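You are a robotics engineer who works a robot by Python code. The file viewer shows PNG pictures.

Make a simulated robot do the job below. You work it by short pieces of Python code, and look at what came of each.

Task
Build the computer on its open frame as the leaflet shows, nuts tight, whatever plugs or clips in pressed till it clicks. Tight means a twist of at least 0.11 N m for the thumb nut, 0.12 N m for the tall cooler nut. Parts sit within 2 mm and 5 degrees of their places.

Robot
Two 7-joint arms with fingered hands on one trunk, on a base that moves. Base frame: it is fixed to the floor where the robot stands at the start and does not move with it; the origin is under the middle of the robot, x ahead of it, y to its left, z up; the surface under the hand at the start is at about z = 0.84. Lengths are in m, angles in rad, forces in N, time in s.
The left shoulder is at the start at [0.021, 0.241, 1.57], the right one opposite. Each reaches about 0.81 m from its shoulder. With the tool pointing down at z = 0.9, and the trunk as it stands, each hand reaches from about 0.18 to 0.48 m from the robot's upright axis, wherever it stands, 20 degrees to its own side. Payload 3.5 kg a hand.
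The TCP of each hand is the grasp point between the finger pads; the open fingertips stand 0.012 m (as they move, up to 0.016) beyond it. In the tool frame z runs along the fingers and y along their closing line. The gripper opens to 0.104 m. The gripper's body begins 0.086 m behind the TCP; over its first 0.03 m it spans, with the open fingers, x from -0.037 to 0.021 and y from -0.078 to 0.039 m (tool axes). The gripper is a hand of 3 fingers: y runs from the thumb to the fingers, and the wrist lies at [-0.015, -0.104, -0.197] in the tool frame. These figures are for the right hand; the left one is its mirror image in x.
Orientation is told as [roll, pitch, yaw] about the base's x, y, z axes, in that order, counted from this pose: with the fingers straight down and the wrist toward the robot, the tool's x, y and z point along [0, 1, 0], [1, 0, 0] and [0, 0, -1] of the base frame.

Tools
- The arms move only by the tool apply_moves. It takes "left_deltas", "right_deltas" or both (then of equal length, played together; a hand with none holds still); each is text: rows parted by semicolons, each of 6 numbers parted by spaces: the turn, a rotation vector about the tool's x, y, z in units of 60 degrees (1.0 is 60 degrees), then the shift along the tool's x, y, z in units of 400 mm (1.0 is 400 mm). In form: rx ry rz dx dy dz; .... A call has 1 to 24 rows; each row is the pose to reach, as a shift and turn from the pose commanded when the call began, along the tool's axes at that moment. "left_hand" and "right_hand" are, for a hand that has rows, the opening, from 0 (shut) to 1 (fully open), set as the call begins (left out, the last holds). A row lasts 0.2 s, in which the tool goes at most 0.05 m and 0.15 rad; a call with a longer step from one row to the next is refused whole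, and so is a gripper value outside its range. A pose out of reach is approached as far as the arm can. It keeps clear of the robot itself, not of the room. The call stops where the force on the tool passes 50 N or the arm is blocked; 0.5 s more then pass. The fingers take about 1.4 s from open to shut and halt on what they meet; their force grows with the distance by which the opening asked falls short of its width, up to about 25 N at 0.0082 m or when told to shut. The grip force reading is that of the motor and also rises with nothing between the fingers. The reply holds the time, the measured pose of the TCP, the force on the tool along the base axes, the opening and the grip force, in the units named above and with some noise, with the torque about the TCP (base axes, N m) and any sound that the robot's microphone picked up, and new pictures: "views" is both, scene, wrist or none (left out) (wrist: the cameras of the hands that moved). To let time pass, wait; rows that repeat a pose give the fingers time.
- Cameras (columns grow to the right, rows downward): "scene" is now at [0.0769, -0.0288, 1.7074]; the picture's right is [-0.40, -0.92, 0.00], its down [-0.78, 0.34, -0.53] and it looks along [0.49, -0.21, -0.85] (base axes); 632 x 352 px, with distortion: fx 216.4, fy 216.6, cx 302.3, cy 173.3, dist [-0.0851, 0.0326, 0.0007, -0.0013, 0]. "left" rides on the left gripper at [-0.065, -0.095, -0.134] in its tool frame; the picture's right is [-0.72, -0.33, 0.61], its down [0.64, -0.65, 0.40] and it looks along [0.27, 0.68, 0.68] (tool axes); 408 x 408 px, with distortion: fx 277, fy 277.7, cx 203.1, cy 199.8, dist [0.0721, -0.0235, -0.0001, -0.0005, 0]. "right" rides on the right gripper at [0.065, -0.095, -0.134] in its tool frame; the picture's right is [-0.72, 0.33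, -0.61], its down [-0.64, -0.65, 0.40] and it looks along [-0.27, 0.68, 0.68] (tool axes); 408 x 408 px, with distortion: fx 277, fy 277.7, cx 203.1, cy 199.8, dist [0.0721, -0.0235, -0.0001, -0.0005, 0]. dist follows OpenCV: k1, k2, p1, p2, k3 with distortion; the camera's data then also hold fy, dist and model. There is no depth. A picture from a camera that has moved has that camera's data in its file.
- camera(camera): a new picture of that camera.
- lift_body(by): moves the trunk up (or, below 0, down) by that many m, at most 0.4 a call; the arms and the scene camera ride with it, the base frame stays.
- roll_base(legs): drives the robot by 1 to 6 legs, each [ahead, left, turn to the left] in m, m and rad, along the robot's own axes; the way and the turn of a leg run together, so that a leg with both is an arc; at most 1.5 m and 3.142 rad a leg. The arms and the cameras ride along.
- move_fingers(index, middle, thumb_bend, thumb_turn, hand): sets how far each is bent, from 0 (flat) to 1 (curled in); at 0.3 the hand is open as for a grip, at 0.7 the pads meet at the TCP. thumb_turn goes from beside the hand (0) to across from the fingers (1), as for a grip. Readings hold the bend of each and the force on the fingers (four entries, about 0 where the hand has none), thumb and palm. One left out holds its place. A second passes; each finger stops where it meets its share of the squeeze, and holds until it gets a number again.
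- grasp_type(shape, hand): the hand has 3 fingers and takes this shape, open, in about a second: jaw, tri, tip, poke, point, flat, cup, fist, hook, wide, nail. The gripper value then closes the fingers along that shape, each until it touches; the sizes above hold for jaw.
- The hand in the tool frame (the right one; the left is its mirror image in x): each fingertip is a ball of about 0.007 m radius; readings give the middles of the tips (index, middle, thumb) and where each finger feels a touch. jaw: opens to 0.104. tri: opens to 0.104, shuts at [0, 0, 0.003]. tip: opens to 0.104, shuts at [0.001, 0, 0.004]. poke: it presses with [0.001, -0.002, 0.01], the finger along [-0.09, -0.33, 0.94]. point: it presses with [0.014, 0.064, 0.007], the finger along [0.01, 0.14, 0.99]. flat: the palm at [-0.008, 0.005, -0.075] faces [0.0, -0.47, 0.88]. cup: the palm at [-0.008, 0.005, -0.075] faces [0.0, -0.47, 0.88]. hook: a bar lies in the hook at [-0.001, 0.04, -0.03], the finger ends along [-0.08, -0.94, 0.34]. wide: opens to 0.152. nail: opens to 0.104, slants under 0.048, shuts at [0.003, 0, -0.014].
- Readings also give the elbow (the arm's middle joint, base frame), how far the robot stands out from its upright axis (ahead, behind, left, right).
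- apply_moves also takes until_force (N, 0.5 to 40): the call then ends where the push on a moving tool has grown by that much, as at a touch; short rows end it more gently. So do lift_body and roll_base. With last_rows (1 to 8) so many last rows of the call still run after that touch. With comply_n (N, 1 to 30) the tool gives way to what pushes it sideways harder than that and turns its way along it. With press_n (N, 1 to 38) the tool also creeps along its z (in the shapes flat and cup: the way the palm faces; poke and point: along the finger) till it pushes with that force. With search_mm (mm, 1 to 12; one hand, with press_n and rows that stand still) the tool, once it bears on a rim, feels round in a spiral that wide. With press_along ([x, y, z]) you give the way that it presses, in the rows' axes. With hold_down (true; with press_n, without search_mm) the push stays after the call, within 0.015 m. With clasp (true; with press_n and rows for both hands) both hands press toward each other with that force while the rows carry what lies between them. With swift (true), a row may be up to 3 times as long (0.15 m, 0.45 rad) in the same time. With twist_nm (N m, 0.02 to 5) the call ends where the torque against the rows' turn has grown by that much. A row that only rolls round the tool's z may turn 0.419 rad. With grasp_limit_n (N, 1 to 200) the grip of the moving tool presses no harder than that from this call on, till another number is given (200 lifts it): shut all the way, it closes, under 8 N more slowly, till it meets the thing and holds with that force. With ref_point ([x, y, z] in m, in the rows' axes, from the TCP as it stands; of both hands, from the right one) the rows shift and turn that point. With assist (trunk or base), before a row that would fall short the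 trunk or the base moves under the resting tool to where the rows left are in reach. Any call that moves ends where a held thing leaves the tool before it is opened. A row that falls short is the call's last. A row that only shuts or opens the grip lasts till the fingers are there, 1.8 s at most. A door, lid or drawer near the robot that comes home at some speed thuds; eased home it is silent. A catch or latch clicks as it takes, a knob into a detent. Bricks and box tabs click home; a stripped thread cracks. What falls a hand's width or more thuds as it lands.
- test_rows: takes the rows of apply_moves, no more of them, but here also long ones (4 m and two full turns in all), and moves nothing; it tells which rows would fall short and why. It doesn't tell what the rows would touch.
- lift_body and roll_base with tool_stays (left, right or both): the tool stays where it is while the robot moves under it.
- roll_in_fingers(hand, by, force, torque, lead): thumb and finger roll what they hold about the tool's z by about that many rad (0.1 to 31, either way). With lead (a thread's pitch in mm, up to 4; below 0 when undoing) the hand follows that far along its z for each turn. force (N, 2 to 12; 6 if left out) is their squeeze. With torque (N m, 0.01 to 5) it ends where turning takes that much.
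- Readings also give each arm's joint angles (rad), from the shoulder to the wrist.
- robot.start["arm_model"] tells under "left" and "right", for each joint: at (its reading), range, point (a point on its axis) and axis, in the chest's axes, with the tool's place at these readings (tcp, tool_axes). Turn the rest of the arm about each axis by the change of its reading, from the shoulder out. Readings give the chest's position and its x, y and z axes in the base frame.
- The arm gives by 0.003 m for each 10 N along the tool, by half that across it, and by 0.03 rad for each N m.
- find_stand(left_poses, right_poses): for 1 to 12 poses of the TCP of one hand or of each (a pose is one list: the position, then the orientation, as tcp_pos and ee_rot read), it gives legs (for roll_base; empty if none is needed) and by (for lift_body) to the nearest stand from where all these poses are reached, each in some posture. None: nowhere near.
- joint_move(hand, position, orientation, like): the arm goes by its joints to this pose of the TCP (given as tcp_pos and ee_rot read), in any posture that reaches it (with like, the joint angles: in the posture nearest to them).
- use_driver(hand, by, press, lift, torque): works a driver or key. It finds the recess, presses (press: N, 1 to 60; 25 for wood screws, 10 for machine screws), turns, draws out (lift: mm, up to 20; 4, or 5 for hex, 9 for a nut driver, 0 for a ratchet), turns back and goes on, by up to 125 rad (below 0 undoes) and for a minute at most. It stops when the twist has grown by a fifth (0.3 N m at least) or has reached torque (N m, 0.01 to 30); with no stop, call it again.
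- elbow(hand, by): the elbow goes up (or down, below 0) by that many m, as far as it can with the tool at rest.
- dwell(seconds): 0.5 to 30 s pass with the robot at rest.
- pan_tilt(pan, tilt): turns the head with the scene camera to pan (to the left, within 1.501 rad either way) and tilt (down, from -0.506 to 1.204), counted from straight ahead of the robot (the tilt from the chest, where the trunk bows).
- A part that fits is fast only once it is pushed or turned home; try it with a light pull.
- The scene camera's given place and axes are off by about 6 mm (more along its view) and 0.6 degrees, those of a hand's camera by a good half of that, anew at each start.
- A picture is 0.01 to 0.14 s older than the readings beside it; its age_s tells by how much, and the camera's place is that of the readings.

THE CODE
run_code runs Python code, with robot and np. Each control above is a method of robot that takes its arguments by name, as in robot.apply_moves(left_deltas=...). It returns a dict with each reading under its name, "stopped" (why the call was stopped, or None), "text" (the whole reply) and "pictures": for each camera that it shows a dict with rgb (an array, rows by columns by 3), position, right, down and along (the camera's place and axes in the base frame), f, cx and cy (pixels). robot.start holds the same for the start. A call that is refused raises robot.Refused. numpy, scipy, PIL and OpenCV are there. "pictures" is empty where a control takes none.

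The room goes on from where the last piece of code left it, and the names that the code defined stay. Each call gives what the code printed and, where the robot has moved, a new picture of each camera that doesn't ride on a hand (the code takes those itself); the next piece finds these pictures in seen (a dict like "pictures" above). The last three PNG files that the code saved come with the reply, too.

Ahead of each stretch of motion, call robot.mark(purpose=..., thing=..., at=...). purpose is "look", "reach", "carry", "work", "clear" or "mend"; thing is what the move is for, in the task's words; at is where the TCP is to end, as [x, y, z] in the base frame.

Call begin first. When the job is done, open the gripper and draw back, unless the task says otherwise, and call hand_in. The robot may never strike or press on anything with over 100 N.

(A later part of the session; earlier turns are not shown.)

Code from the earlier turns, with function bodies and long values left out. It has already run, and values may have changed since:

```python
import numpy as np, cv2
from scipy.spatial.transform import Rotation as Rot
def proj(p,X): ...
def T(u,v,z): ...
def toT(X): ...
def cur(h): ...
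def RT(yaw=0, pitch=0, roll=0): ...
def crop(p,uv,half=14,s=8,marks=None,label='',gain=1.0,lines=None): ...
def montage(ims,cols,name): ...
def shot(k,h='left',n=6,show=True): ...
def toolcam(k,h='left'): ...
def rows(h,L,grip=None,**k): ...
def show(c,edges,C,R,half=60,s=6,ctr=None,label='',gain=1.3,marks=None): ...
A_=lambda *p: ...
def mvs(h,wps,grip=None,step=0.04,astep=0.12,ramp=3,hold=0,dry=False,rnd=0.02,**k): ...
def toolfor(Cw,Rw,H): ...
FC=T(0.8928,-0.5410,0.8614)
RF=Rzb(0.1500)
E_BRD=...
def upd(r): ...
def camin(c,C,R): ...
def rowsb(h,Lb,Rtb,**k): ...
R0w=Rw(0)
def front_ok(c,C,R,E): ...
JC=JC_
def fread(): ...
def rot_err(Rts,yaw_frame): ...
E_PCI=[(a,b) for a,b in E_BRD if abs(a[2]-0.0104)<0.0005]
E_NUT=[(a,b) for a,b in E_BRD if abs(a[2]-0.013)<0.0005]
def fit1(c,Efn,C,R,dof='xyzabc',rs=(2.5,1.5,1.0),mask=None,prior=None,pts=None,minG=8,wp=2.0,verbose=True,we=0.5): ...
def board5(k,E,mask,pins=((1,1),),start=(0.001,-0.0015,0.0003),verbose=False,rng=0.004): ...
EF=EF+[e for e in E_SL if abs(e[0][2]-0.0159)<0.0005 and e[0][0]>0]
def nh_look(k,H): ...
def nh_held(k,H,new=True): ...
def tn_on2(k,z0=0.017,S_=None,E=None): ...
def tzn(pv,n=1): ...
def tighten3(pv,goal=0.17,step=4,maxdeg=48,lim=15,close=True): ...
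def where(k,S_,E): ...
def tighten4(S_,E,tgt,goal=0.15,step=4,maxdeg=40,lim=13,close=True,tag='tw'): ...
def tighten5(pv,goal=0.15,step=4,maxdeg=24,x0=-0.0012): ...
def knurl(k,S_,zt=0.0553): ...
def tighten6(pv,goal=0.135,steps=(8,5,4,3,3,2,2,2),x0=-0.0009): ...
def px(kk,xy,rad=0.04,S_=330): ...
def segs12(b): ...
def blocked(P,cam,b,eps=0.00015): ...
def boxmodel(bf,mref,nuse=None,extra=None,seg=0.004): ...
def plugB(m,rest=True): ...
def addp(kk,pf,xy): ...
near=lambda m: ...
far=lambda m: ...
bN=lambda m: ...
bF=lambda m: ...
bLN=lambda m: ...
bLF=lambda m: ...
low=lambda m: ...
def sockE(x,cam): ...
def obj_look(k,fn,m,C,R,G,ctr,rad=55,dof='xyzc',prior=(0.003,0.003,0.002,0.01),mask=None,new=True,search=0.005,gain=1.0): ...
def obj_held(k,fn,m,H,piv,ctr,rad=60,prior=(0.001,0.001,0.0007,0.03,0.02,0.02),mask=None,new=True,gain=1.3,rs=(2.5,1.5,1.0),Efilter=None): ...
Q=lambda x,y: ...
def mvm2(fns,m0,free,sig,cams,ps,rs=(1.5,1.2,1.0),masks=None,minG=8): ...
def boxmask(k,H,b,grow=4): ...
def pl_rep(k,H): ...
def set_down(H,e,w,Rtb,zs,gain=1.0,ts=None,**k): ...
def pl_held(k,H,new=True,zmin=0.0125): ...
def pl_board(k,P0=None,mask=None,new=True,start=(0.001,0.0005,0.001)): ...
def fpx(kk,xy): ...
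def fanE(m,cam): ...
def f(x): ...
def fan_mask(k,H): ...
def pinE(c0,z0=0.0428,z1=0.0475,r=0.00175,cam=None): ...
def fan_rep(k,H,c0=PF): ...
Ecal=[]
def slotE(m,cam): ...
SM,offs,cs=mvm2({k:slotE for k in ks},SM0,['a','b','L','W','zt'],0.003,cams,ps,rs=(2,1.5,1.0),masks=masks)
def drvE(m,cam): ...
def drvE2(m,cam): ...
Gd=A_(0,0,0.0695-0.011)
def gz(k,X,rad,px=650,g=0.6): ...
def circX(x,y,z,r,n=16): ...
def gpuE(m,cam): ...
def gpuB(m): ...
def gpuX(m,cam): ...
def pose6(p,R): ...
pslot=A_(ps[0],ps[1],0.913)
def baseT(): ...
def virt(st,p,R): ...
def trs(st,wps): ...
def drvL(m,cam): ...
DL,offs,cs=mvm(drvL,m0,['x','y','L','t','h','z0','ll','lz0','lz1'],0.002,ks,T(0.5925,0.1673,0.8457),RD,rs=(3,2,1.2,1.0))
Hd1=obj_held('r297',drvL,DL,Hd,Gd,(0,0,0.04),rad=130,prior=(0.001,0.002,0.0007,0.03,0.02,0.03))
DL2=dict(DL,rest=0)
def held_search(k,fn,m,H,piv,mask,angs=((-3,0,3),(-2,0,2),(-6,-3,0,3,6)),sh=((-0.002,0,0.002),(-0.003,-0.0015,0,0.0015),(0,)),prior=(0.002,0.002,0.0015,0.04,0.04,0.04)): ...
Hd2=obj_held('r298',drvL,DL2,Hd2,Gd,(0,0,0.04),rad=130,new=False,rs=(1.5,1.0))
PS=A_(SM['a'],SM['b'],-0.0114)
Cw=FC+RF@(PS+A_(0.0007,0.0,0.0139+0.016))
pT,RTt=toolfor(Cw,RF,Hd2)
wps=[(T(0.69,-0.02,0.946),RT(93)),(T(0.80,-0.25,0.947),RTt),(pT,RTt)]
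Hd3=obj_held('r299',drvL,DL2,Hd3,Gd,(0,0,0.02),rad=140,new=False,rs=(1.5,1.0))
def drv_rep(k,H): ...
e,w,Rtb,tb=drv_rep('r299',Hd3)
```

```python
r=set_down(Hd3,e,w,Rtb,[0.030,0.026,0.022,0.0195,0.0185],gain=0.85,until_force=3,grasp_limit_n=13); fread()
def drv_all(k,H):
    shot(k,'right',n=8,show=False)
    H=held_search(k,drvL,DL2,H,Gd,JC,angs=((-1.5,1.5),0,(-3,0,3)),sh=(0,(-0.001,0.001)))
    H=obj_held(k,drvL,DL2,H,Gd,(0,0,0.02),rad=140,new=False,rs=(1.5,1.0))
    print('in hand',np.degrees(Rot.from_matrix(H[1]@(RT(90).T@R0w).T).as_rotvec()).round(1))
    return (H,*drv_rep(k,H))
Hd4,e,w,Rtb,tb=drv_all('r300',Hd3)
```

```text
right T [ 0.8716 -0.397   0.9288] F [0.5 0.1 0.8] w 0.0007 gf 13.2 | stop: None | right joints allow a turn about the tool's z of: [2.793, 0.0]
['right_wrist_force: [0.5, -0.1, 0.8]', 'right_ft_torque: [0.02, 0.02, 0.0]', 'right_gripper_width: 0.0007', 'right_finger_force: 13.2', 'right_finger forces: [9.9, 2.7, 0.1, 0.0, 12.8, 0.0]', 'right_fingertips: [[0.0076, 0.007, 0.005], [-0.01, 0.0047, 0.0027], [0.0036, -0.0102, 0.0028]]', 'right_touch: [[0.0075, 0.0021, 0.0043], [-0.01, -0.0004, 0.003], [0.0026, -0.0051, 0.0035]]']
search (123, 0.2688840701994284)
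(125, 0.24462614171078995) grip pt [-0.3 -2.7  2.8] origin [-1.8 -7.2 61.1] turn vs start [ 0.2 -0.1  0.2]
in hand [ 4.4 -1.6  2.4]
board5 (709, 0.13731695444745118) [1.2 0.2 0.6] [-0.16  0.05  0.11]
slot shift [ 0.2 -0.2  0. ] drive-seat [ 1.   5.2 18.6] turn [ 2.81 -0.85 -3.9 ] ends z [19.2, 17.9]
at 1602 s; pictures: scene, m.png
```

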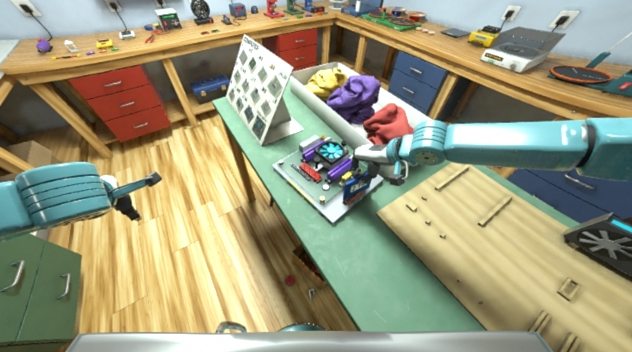

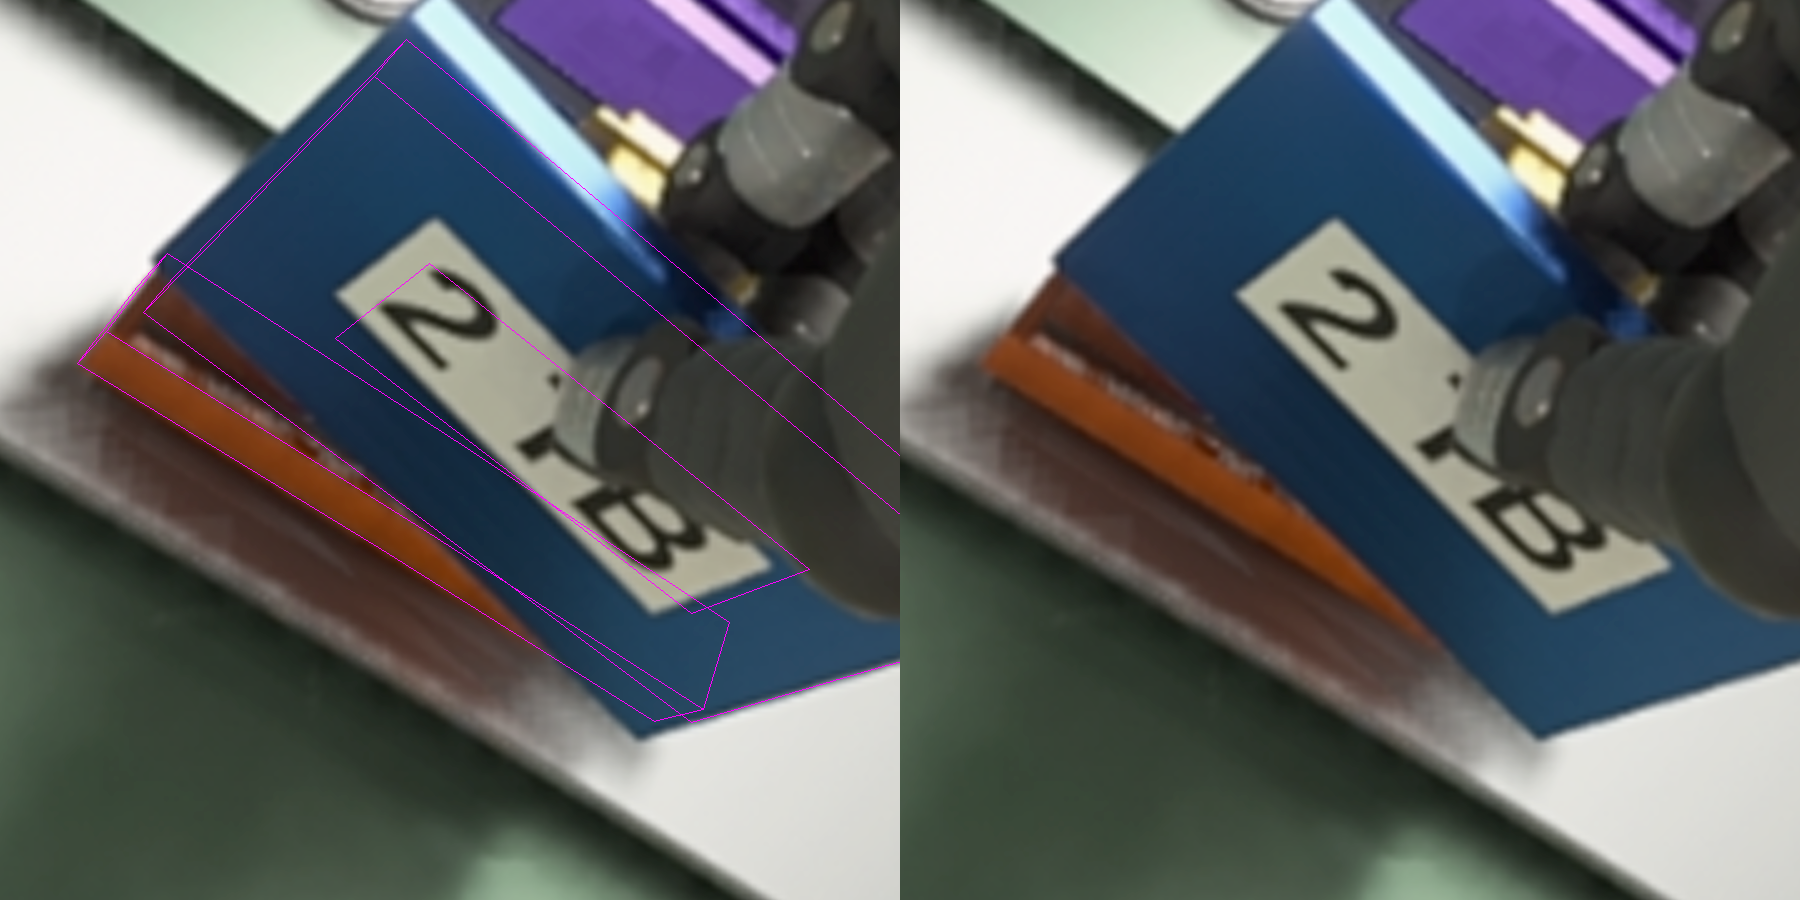

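```python
Hd4=held_search('r300',drvL,DL2,Hd3,Gd,JC,angs=((-2,1,4),0,(8,11,14,17)),sh=(0,(-0.002,0,0.002)),prior=(0.003,0.003,0.002,0.06,0.06,0.06))
Hd4=obj_held('r300',drvL,DL2,Hd4,Gd,(0,0,0.02),rad=140,new=False,rs=(1.5,1.0))
print('in hand',np.degrees(Rot.from_matrix(Hd4[1]@(RT(90).T@R0w).T).as_rotvec()).round(1))
e,w,Rtb,tb=drv_rep('r300',Hd4)
for i in range(4):
    r=robot.camera(camera='right'); print({k:r[k] for k in r if k in('time','right_fingertips','right_wrist_force','right_bend')},r['text'][:100] if i==0 else '')
```

```text
search (228, 0.11474065535600589)
(272, 0.12246297727930966) grip pt [1.2 0.8 5.8] origin [ 2.3 -6.5 63.9] turn vs start [-0.2  0.5 -0.2]
in hand [7.3 0.5 9.1]
board5 (694, 0.14132810145149663) [1.2 0.2 0.6] [-0.15  0.05  0.11]
slot shift [ 0.2 -0.1  0. ] drive-seat [ 5.2  4.3 16. ] turn [  5.79  -3.05 -10.49] ends z [18.2, 13.8]
{} taken
{} 
{} 
{}
at 1602 s; pictures: m.png
```

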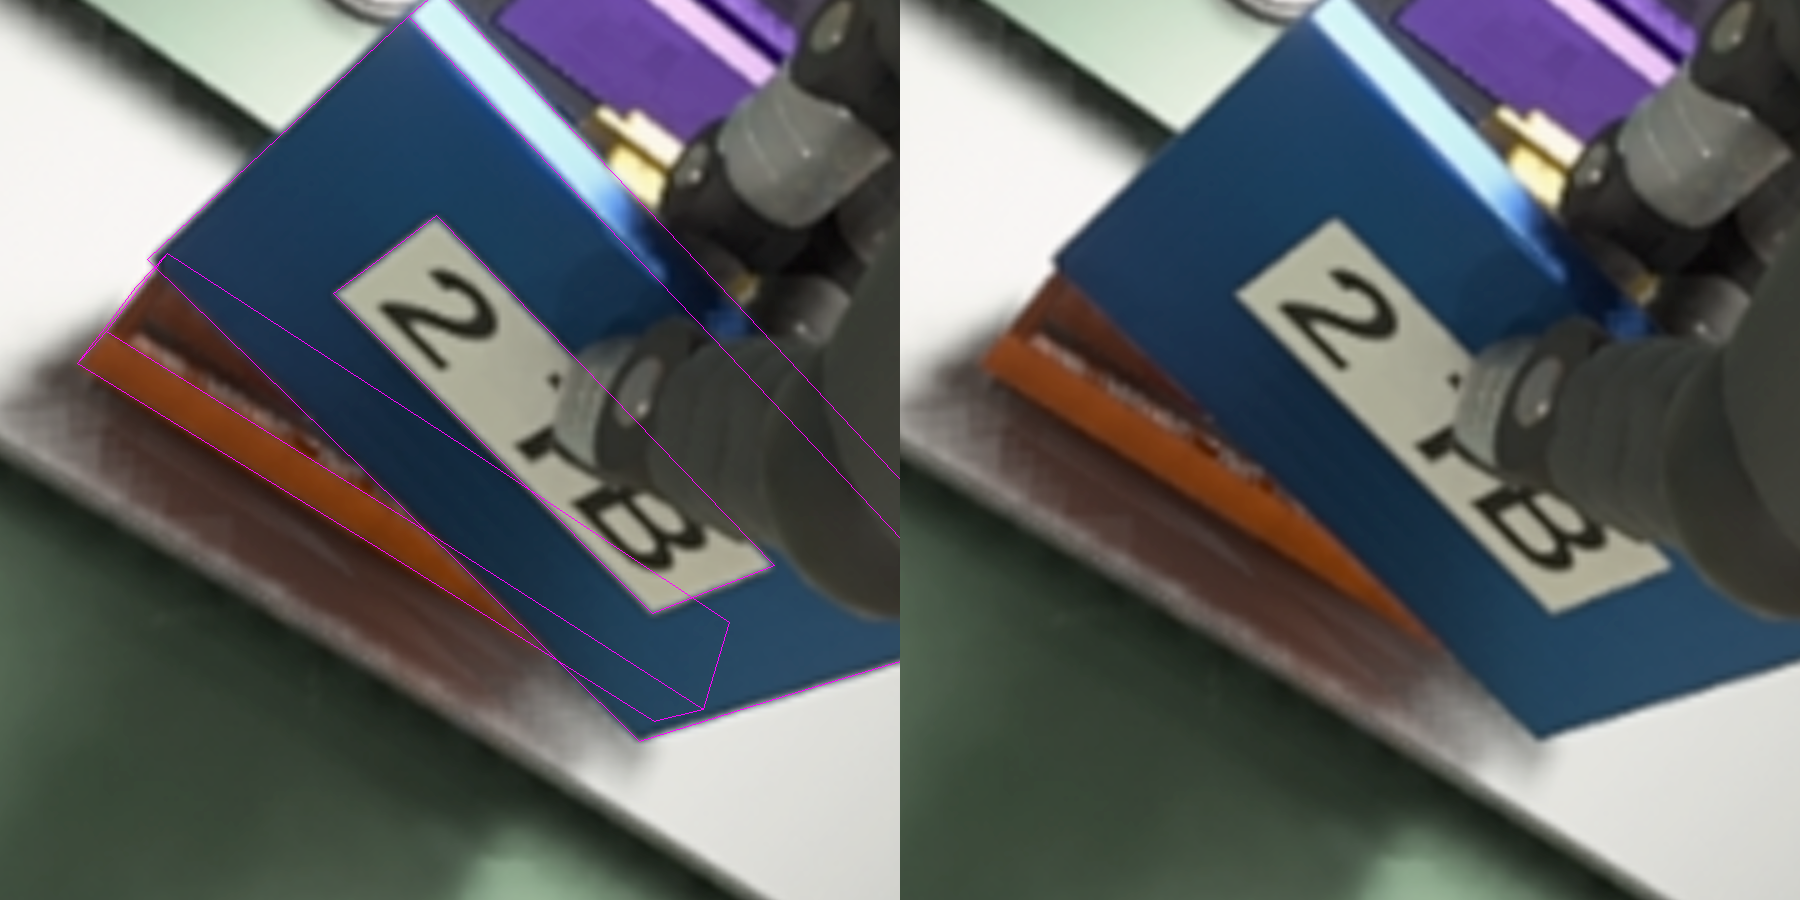

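```python
robot.mark(purpose='mend',thing='drive',at=list(map(float,cur('right')[0]+A_(0,0,0.004))))
r=rowsb('right',[(0,0,0),(0,0,0),(0,0,0),(0,0,1.5),(0,0,3.5),(0,0,4)],Rtb,grip=0.0,grasp_limit_n=200); fread()
def drv_all(k,H,wide=True):
    shot(k,'right',n=8,show=False)
    H=held_search(k,drvL,DL2,H,Gd,JC,angs=((-4,0,4),0,(-10,-7,-3.5,0,3.5,7)) if wide else ((-1.5,1.5),0,(-2,0,2)),sh=(0,(-0.0015,0.0015)),prior=(0.003,0.003,0.002,0.06,0.06,0.06))
    H=obj_held(k,drvL,DL2,H,Gd,(0,0,0.02),rad=140,new=False,rs=(1.5,1.0))
    print('in hand',np.degrees(Rot.from_matrix(H[1]@(RT(90).T@R0w).T).as_rotvec()).round(1))
    return (H,*drv_rep(k,H))
Hd5,e,w,Rtb,tb=drv_all('r301',Hd4)
```

```text
right T [ 0.8706 -0.3981  0.9312] F [ 0.5 -1.2  0.4] w 0.0 gf 25.3 | stop: None | right joints allow a turn about the tool's z of: [2.793, 0.0]
['right_wrist_force: [0.1, -1.3, 0.4]', 'right_ft_torque: [0.0, 0.0, 0.02]', 'right_gripper_width: 0.0', 'right_finger_force: 25.3', 'right_finger forces: [18.5, 7.4, 0.1, 0.0, 25.8, 0.0]', 'right_fingertips: [[0.0064, 0.0064, 0.0054], [-0.012, 0.0053, 0.003], [0.0028, -0.0087, 0.0033]]', 'right_touch: [[0.0063, 0.0035, 0.0038], [-0.0105, 0.0005, 0.0019], [0.0016, -0.0052, 0.0028]]']
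search (264, 0.089413752240982)
(323, 0.13255296711126072) grip pt [0.3 1.1 5.2] origin [ 2.3 -6.6 63.1] turn vs start [ 0.5 -0.  -0.1]
in hand [7.6 1.4 7.8]
board5 (719, 0.15900149602175745) [-0.1  0.1 -0.8] [-0.13  0.06  0.03]
slot shift [ 0.2 -0.2  0. ] drive-seat [ 4.6  4.  19.6] turn [ 6.09 -3.84 -9.16] ends z [22.5, 16.7]
at 1604 s; pictures: scene, m.png
```

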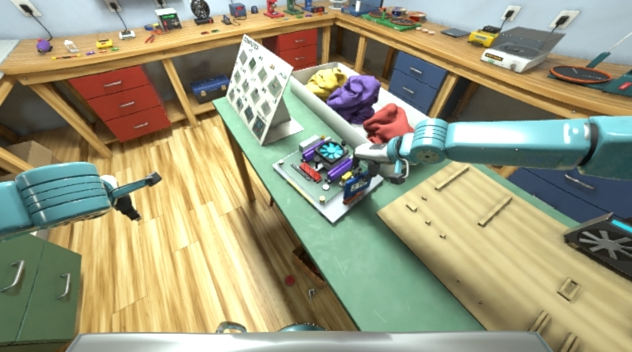

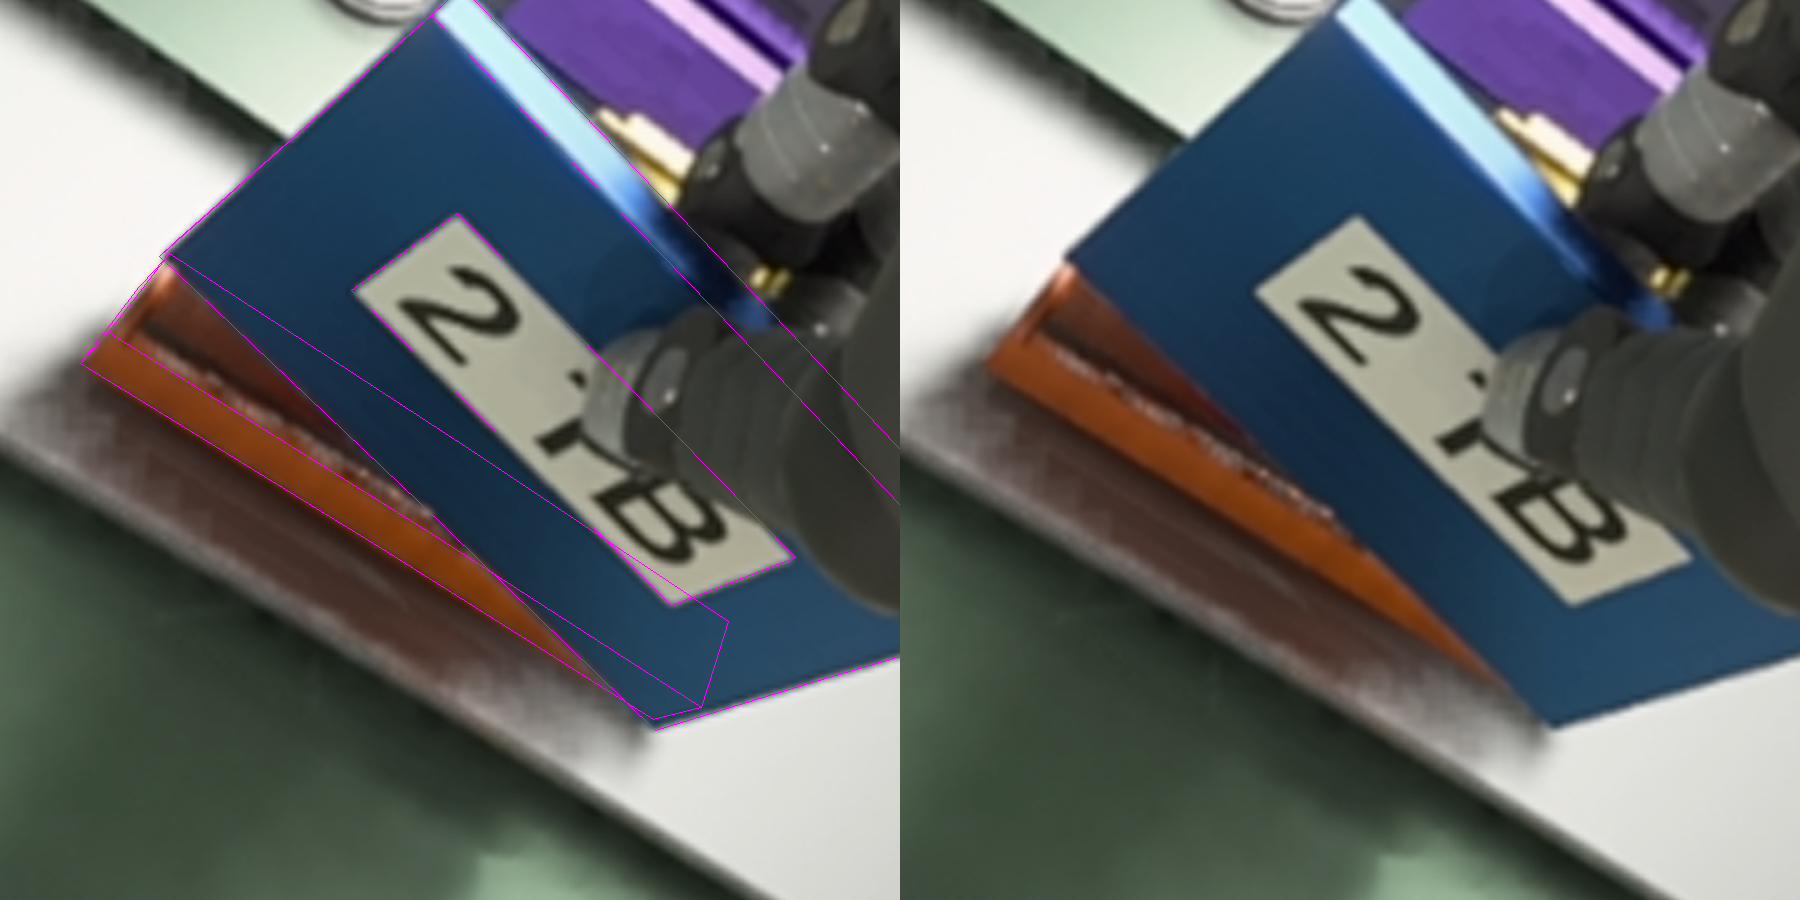

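```python
robot.mark(purpose='carry',thing='drive',at=list(map(float,pslot)))
r=set_down(Hd5,e,w,Rtb,[0.0196,0.0196,0.0194,0.019,0.0185,0.0185],gain=0.9,ts=[0.15,0.4,0.7,0.92,1,1],until_force=4); fread()
Hd6,e,w,Rtb,tb=drv_all('r302',Hd5)
```

```text
right T [ 0.8705 -0.3953  0.9308] F [ 0.4  0.1 -0.2] w 0.0 gf 25.2 | stop: None | right joints allow a turn about the tool's z of: [2.793, 0.0]
['right_wrist_force: [0.4, 0.0, -0.2]', 'right_ft_torque: [-0.03, 0.02, 0.0]', 'right_gripper_width: 0.0', 'right_finger_force: 25.2', 'right_finger forces: [15.6, 8.9, 0.0, 0.0, 24.6, 0.0]', 'right_fingertips: [[0.0061, 0.0054, 0.0045], [-0.0101, 0.007, 0.0042], [-0.0004, -0.0099, 0.0032]]', 'right_touch: [[0.0054, 0.0018, 0.0039], [-0.0113, 0.0031, 0.0038], [-0.0002, -0.0055, 0.0032]]']
search (295, 0.1965434859445866)
(301, 0.2224215965645559) grip pt [-1.   1.2  6. ] origin [ 2.  -7.  63.8] turn vs start [-0.1  0.8 -0.1]
in hand [ 7.9  3.2 -4.3]
board5 (628, 0.13998811349208856) [-0.1  0.6 -0.8] [-0.06  0.06  0.06]
slot shift [ 0.1 -0.2  0. ] drive-seat [-0.2  1.3 17.1] turn [ 0.62 -1.04 12.07] ends z [18.0, 16.1]
at 1605 s; pictures: scene, m.png
```

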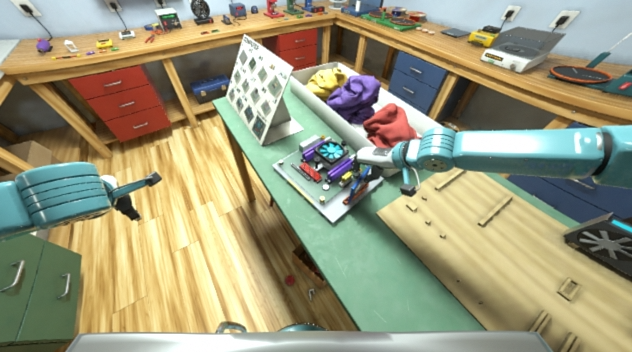

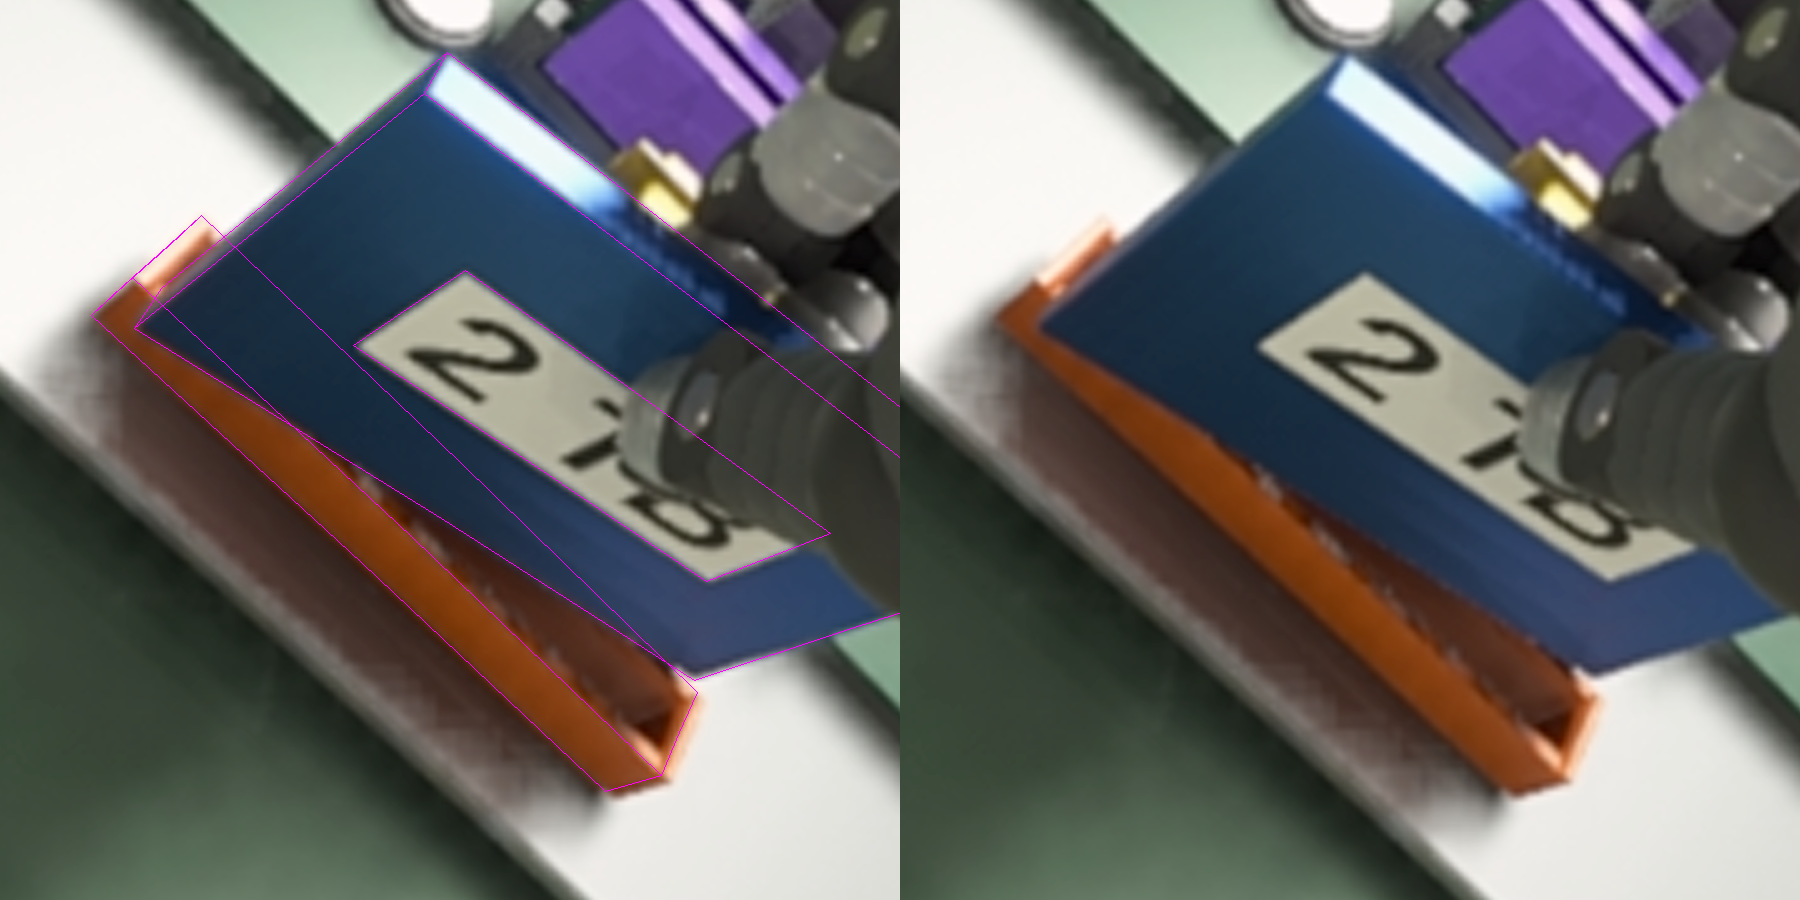

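```python
def quick(k,H):
    shot(k,'right',n=2,show=False)
    H=held_search(k,drvL,DL2,H,Gd,JC,angs=((0,),0,(-6,-3,0,3,6,9,12)),sh=(0,(-0.001,0.001)),prior=(0.003,0.003,0.002,0.06,0.06,0.06))
    print(k,'in hand',np.degrees(Rot.from_matrix(H[1]@(RT(90).T@R0w).T).as_rotvec()).round(1),'grip pt',((H[0]+H[1]@Gd)*1e3).round(1)); return H
H=Hd6
for i in range(3):
    r=upd(robot.dwell(seconds=0.5)); print(r['time'],r['right_fingertips'],r['right_finger forces'],r['right_bend']); quick('r303_%d'%i,H)
```

```text
1605.7 [[0.0061, 0.0054, 0.0045], [-0.0092, 0.0078, 0.0042], [-0.0015, -0.0106, 0.0028]] [14.8, 10.0, 0.1, 0.1, 24.8, 0.1] [0.7, 0.69, 0.68, 1.0]
search (287, 0.16802417617504775)
r303_0 in hand [ 8.   4.1 -8.4] grip pt [-1.2  0.5  5.1]
1606.2 [[0.0061, 0.0054, 0.0045], [-0.0092, 0.0078, 0.0042], [-0.0015, -0.0106, 0.0028]] [14.8, 10.0, 0.0, 0.0, 24.8, 0.0] [0.7, 0.69, 0.68, 1.0]
search (289, 0.17761447246469156)
r303_1 in hand [ 7.9  4.1 -8.5] grip pt [-1.2  0.5  5. ]
1606.7 [[0.0061, 0.0054, 0.0045], [-0.0092, 0.0078, 0.0042], [-0.0015, -0.0106, 0.0028]] [14.9, 10.0, 0.1, 0.1, 24.7, 0.0] [0.7, 0.69, 0.68, 1.0]
search (286, 0.1767009010005341)
r303_2 in hand [ 8.   4.1 -8.6] grip pt [-1.2  0.6  5.1]
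at 1607 s; pictures: scene
```

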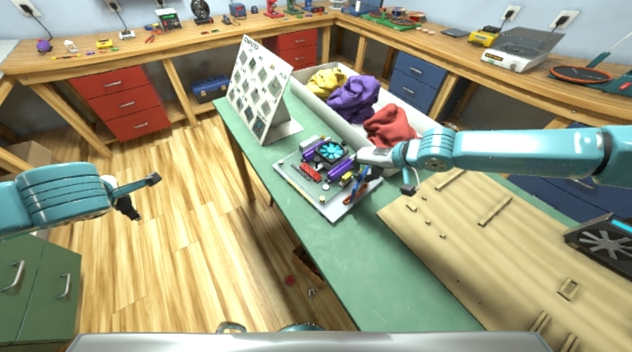

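```python
H=quick('r303_3',Hd6)
Hd7,e,w,Rtb,tb=drv_all('r304',H,wide=False)
n=10; ts=[0.04,0.12,0.24,0.38,0.54,0.70,0.84,0.94,1,1]
r=set_down(Hd7,e,w,Rtb,[0.0185]*n,gain=0.9,ts=ts,until_force=4); fread()
Hd8,e,w,Rtb,tb=drv_all('r305',Hd7,wide=False)
```

```text
search (289, 0.17143114084911895)
r303_3 in hand [ 8.   4.1 -8.5] grip pt [-1.3  0.6  5.3]
search (281, 0.1651395142456557)
(285, 0.18083980742153) grip pt [-1.2  0.4  4.8] origin [ 2.4 -8.  62.6] turn vs start [ 0.2 -0.   0.1]
in hand [ 8.   4.1 -8.6]
board5 (623, 0.15059410605893825) [-0.1  0.4 -0.9] [-0.07  0.06  0.08]
slot shift [ 0.1 -0.2  0. ] drive-seat [ 0.1  2.6 18.4] turn [ 0.82 -1.65 16.37] ends z [19.9, 16.9]
right T [ 0.8739 -0.3963  0.9323] F [ 0.3  0.5 -1.3] w 0.0 gf 24.8 | stop: None | right joints allow a turn about the tool's z of: [2.443, -0.349]
['right_wrist_force: [0.5, 0.4, -1.3]', 'right_ft_torque: [0.01, 0.0, -0.01]', 'right_gripper_width: 0.0', 'right_finger_force: 24.8', 'right_finger forces: [14.8, 9.8, 0.0, 0.0, 24.6, 0.0]', 'right_fingertips: [[0.0061, 0.0054, 0.0045], [-0.0086, 0.0079, 0.0043], [-0.0005, -0.0094, 0.003]]', 'right_touch: [[0.0057, 0.002, 0.0038], [-0.0107, 0.0028, 0.0037], [-0.0004, -0.005, 0.0033]]']
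search (282, 0.16882040586776154)
(283, 0.21058795179910847) grip pt [-0.9  0.7  5.5] origin [ 2.1 -8.  63.2] turn vs start [ 0.3  0.  -0.1]
in hand [ 8.3  3.6 -8.3]
board5 (846, 0.13703080510836546) [ 0.9 -0.3  1.3] [-0.04  0.01  0.24]
slot shift [-0.1 -0.1  0. ] drive-seat [ 2.7 -0.2 18.7] turn [-0.02  0.53 -0.44] ends z [18.3, 19.2]
at 1609 s; pictures: scene, m.png
```

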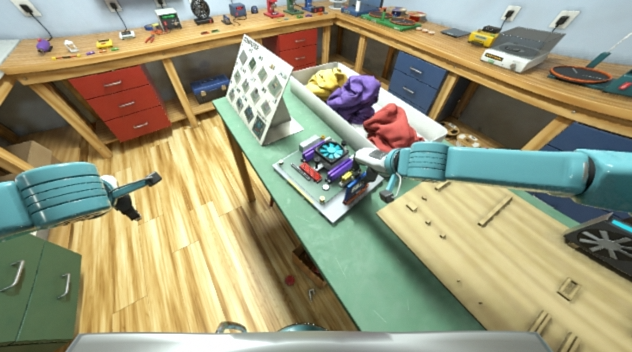

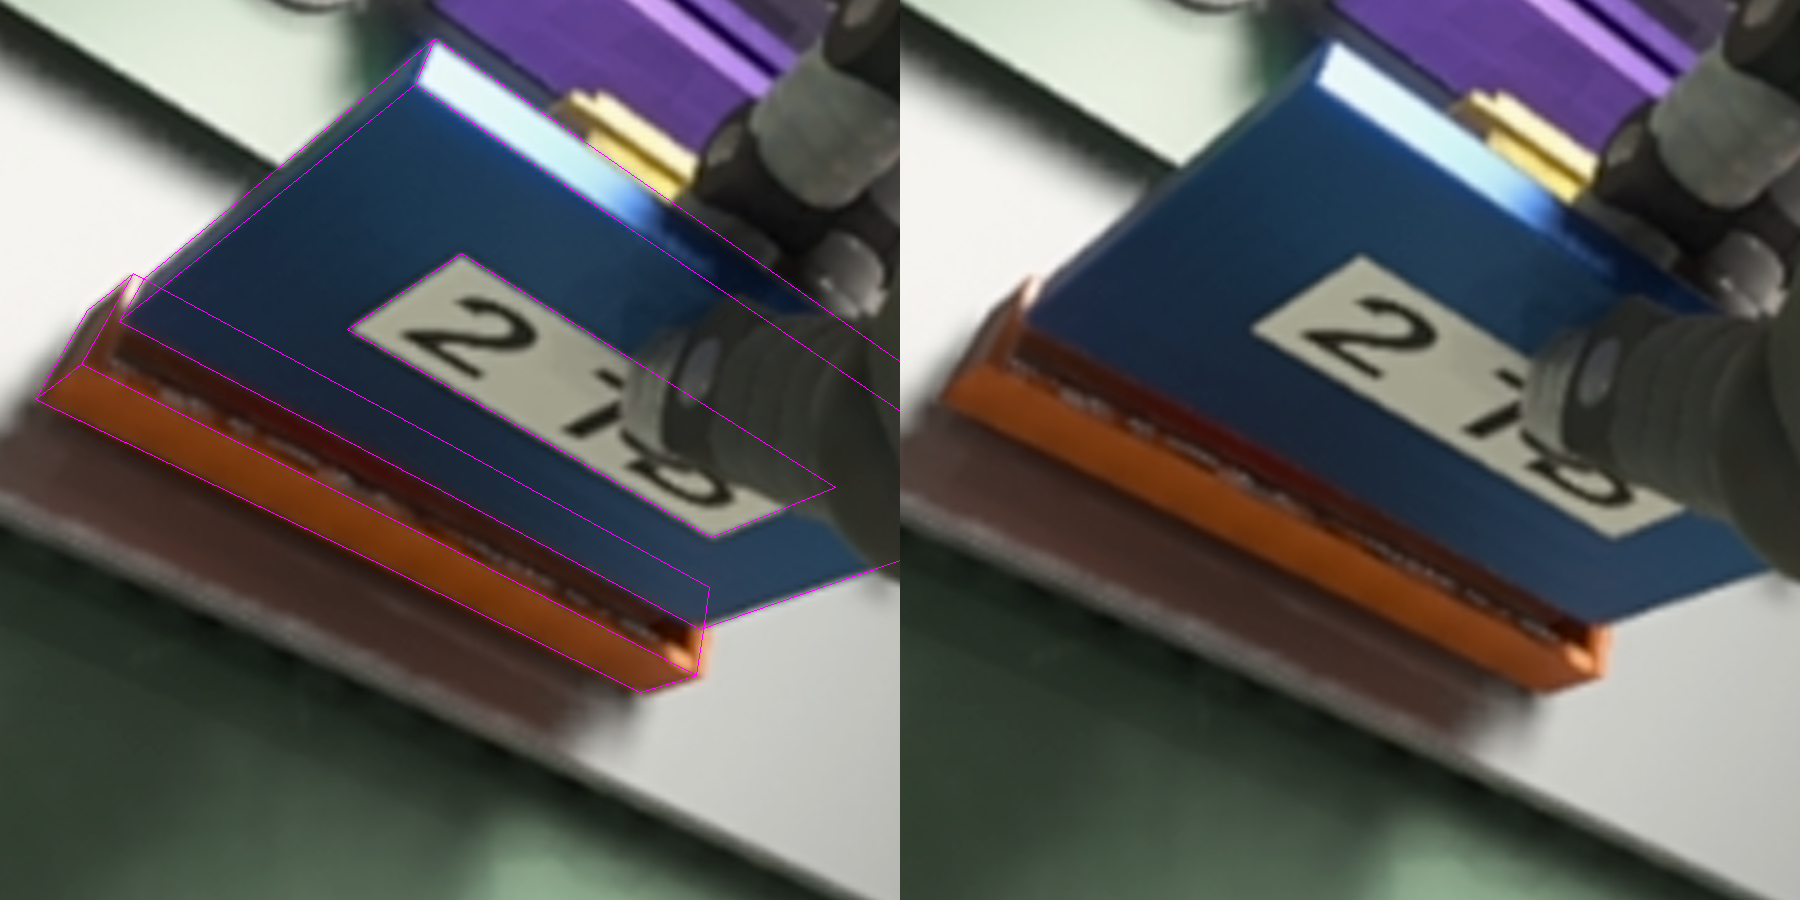

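```python
e2=e+A_(0.0003,0,0)
r=set_down(Hd8,e2,w*0.7,Rtb,[0.0182,0.017,0.0155,0.0135,0.011,0.008,0.005],gain=0.85,ts=[0.4,0.85,1,1,1,1,1],until_force=3); fread()
Hd9,e,w,Rtb,tb=drv_all('r306',Hd8,wide=False)
```

```text
right T [ 0.8714 -0.3951  0.917 ] F [-0.4  0.7  0.1] w 0.0 gf 24.6 | stop: None | right joints allow a turn about the tool's z of: [2.443, -0.349]
['right_wrist_force: [-0.1, 0.8, 0.1]', 'right_ft_torque: [0.01, 0.02, 0.02]', 'right_gripper_width: 0.0', 'right_finger_force: 24.6', 'right_finger forces: [14.7, 10.3, 0.0, 0.0, 25.2, 0.1]', 'right_fingertips: [[0.0061, 0.0054, 0.0045], [-0.0092, 0.0067, 0.0046], [-0.0005, -0.0094, 0.003]]', 'right_touch: [[0.0056, 0.0009, 0.0043], [-0.0095, 0.003, 0.0042], [0.0001, -0.0048, 0.0032]]']
search (236, 0.17664939162406418)
(277, 0.27813189116333564) grip pt [-0.8  0.5  5.8] origin [ 1.8 -7.  63.7] turn vs start [-1.  -0.1  0.3]
in hand [ 7.2  3.  -7.8]
board5 (797, 0.18247313679690152) [-0.8 -0.3  1. ] [-0.04  0.11  0.12]
slot shift [ 0.  -0.2  0. ] drive-seat [-0.5 -0.8  4.5] turn [-0.62  0.72 -0.52] ends z [3.9, 5.1]
at 1611 s; pictures: scene, m.png
```

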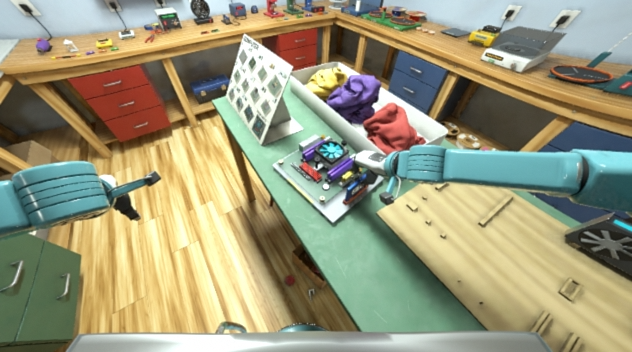

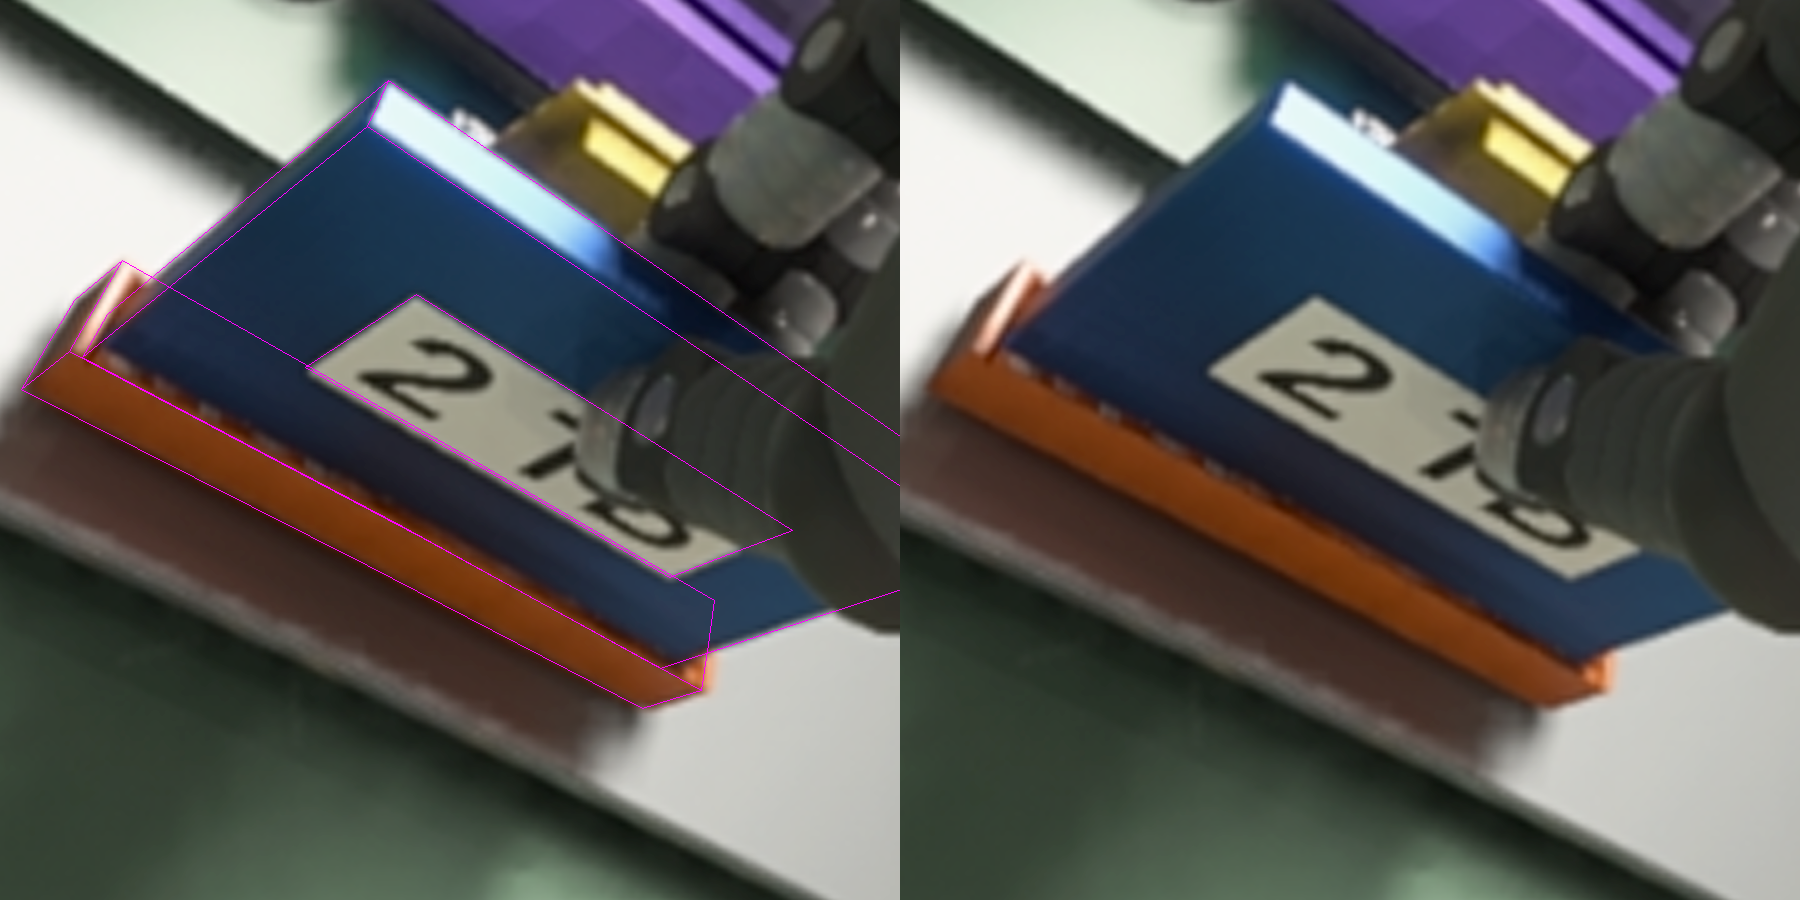

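```python
robot.mark(purpose='work',thing='drive',at=list(map(float,cur('right')[0]-A_(0,0,0.0045))))
pa=list(map(float,Rtb.T@A_(0,0,-1)))
r=rowsb('right',[(0.05*i,0.28*i,0) for i in range(1,7)]+[(0.3,1.8,0)]*4,Rtb,press_n=13,press_along=pa); fread()
Hd10,e,w,Rtb,tb=drv_all('r307',Hd9,wide=False)
```

```text
right T [ 0.8719 -0.3966  0.9123] F [-3.4  0.5 11.5] w 0.0001 gf 25.2 | stop: None | right joints allow a turn about the tool's z of: [2.443, -0.349]
['right_wrist_force: [-3.0, 1.6, 11.5]', 'right_mean force: [-1.92, 1.26, 12.37]', 'right_ft_torque: [0.05, -0.06, 0.01]', 'right_gripper_width: 0.0001', 'right_finger_force: 25.2', 'right_finger forces: [17.2, 11.7, 0.0, 0.0, 28.6, 0.1]', 'right_fingertips: [[0.0044, 0.0045, 0.0049], [-0.0066, 0.0062, 0.0032], [-0.0005, -0.0094, 0.003]]', 'right_touch: [[0.0054, 0.0017, 0.0035], [-0.0074, 0.0023, 0.0031], [-0.0003, -0.005, 0.0031]]']
search (250, 0.18378853205435536)
(246, 0.19738128542047192) grip pt [-0.2 -2.9  4.9] origin [ 1.4 -4.3 63.4] turn vs start [-0.1 -0.   0.1]
in hand [ 1.3  1.7 -6.8]
board5 (789, 0.18441091196179943) [0.2 0.9 0.9] [-0.06  0.01  0.1 ]
slot shift [-0.  -0.3  0. ] drive-seat [-2.  -4.1  0. ] turn [-6.98  2.51 -1.34] ends z [-2.1, 2.2]
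at 1613 s; pictures: scene, m.png
```

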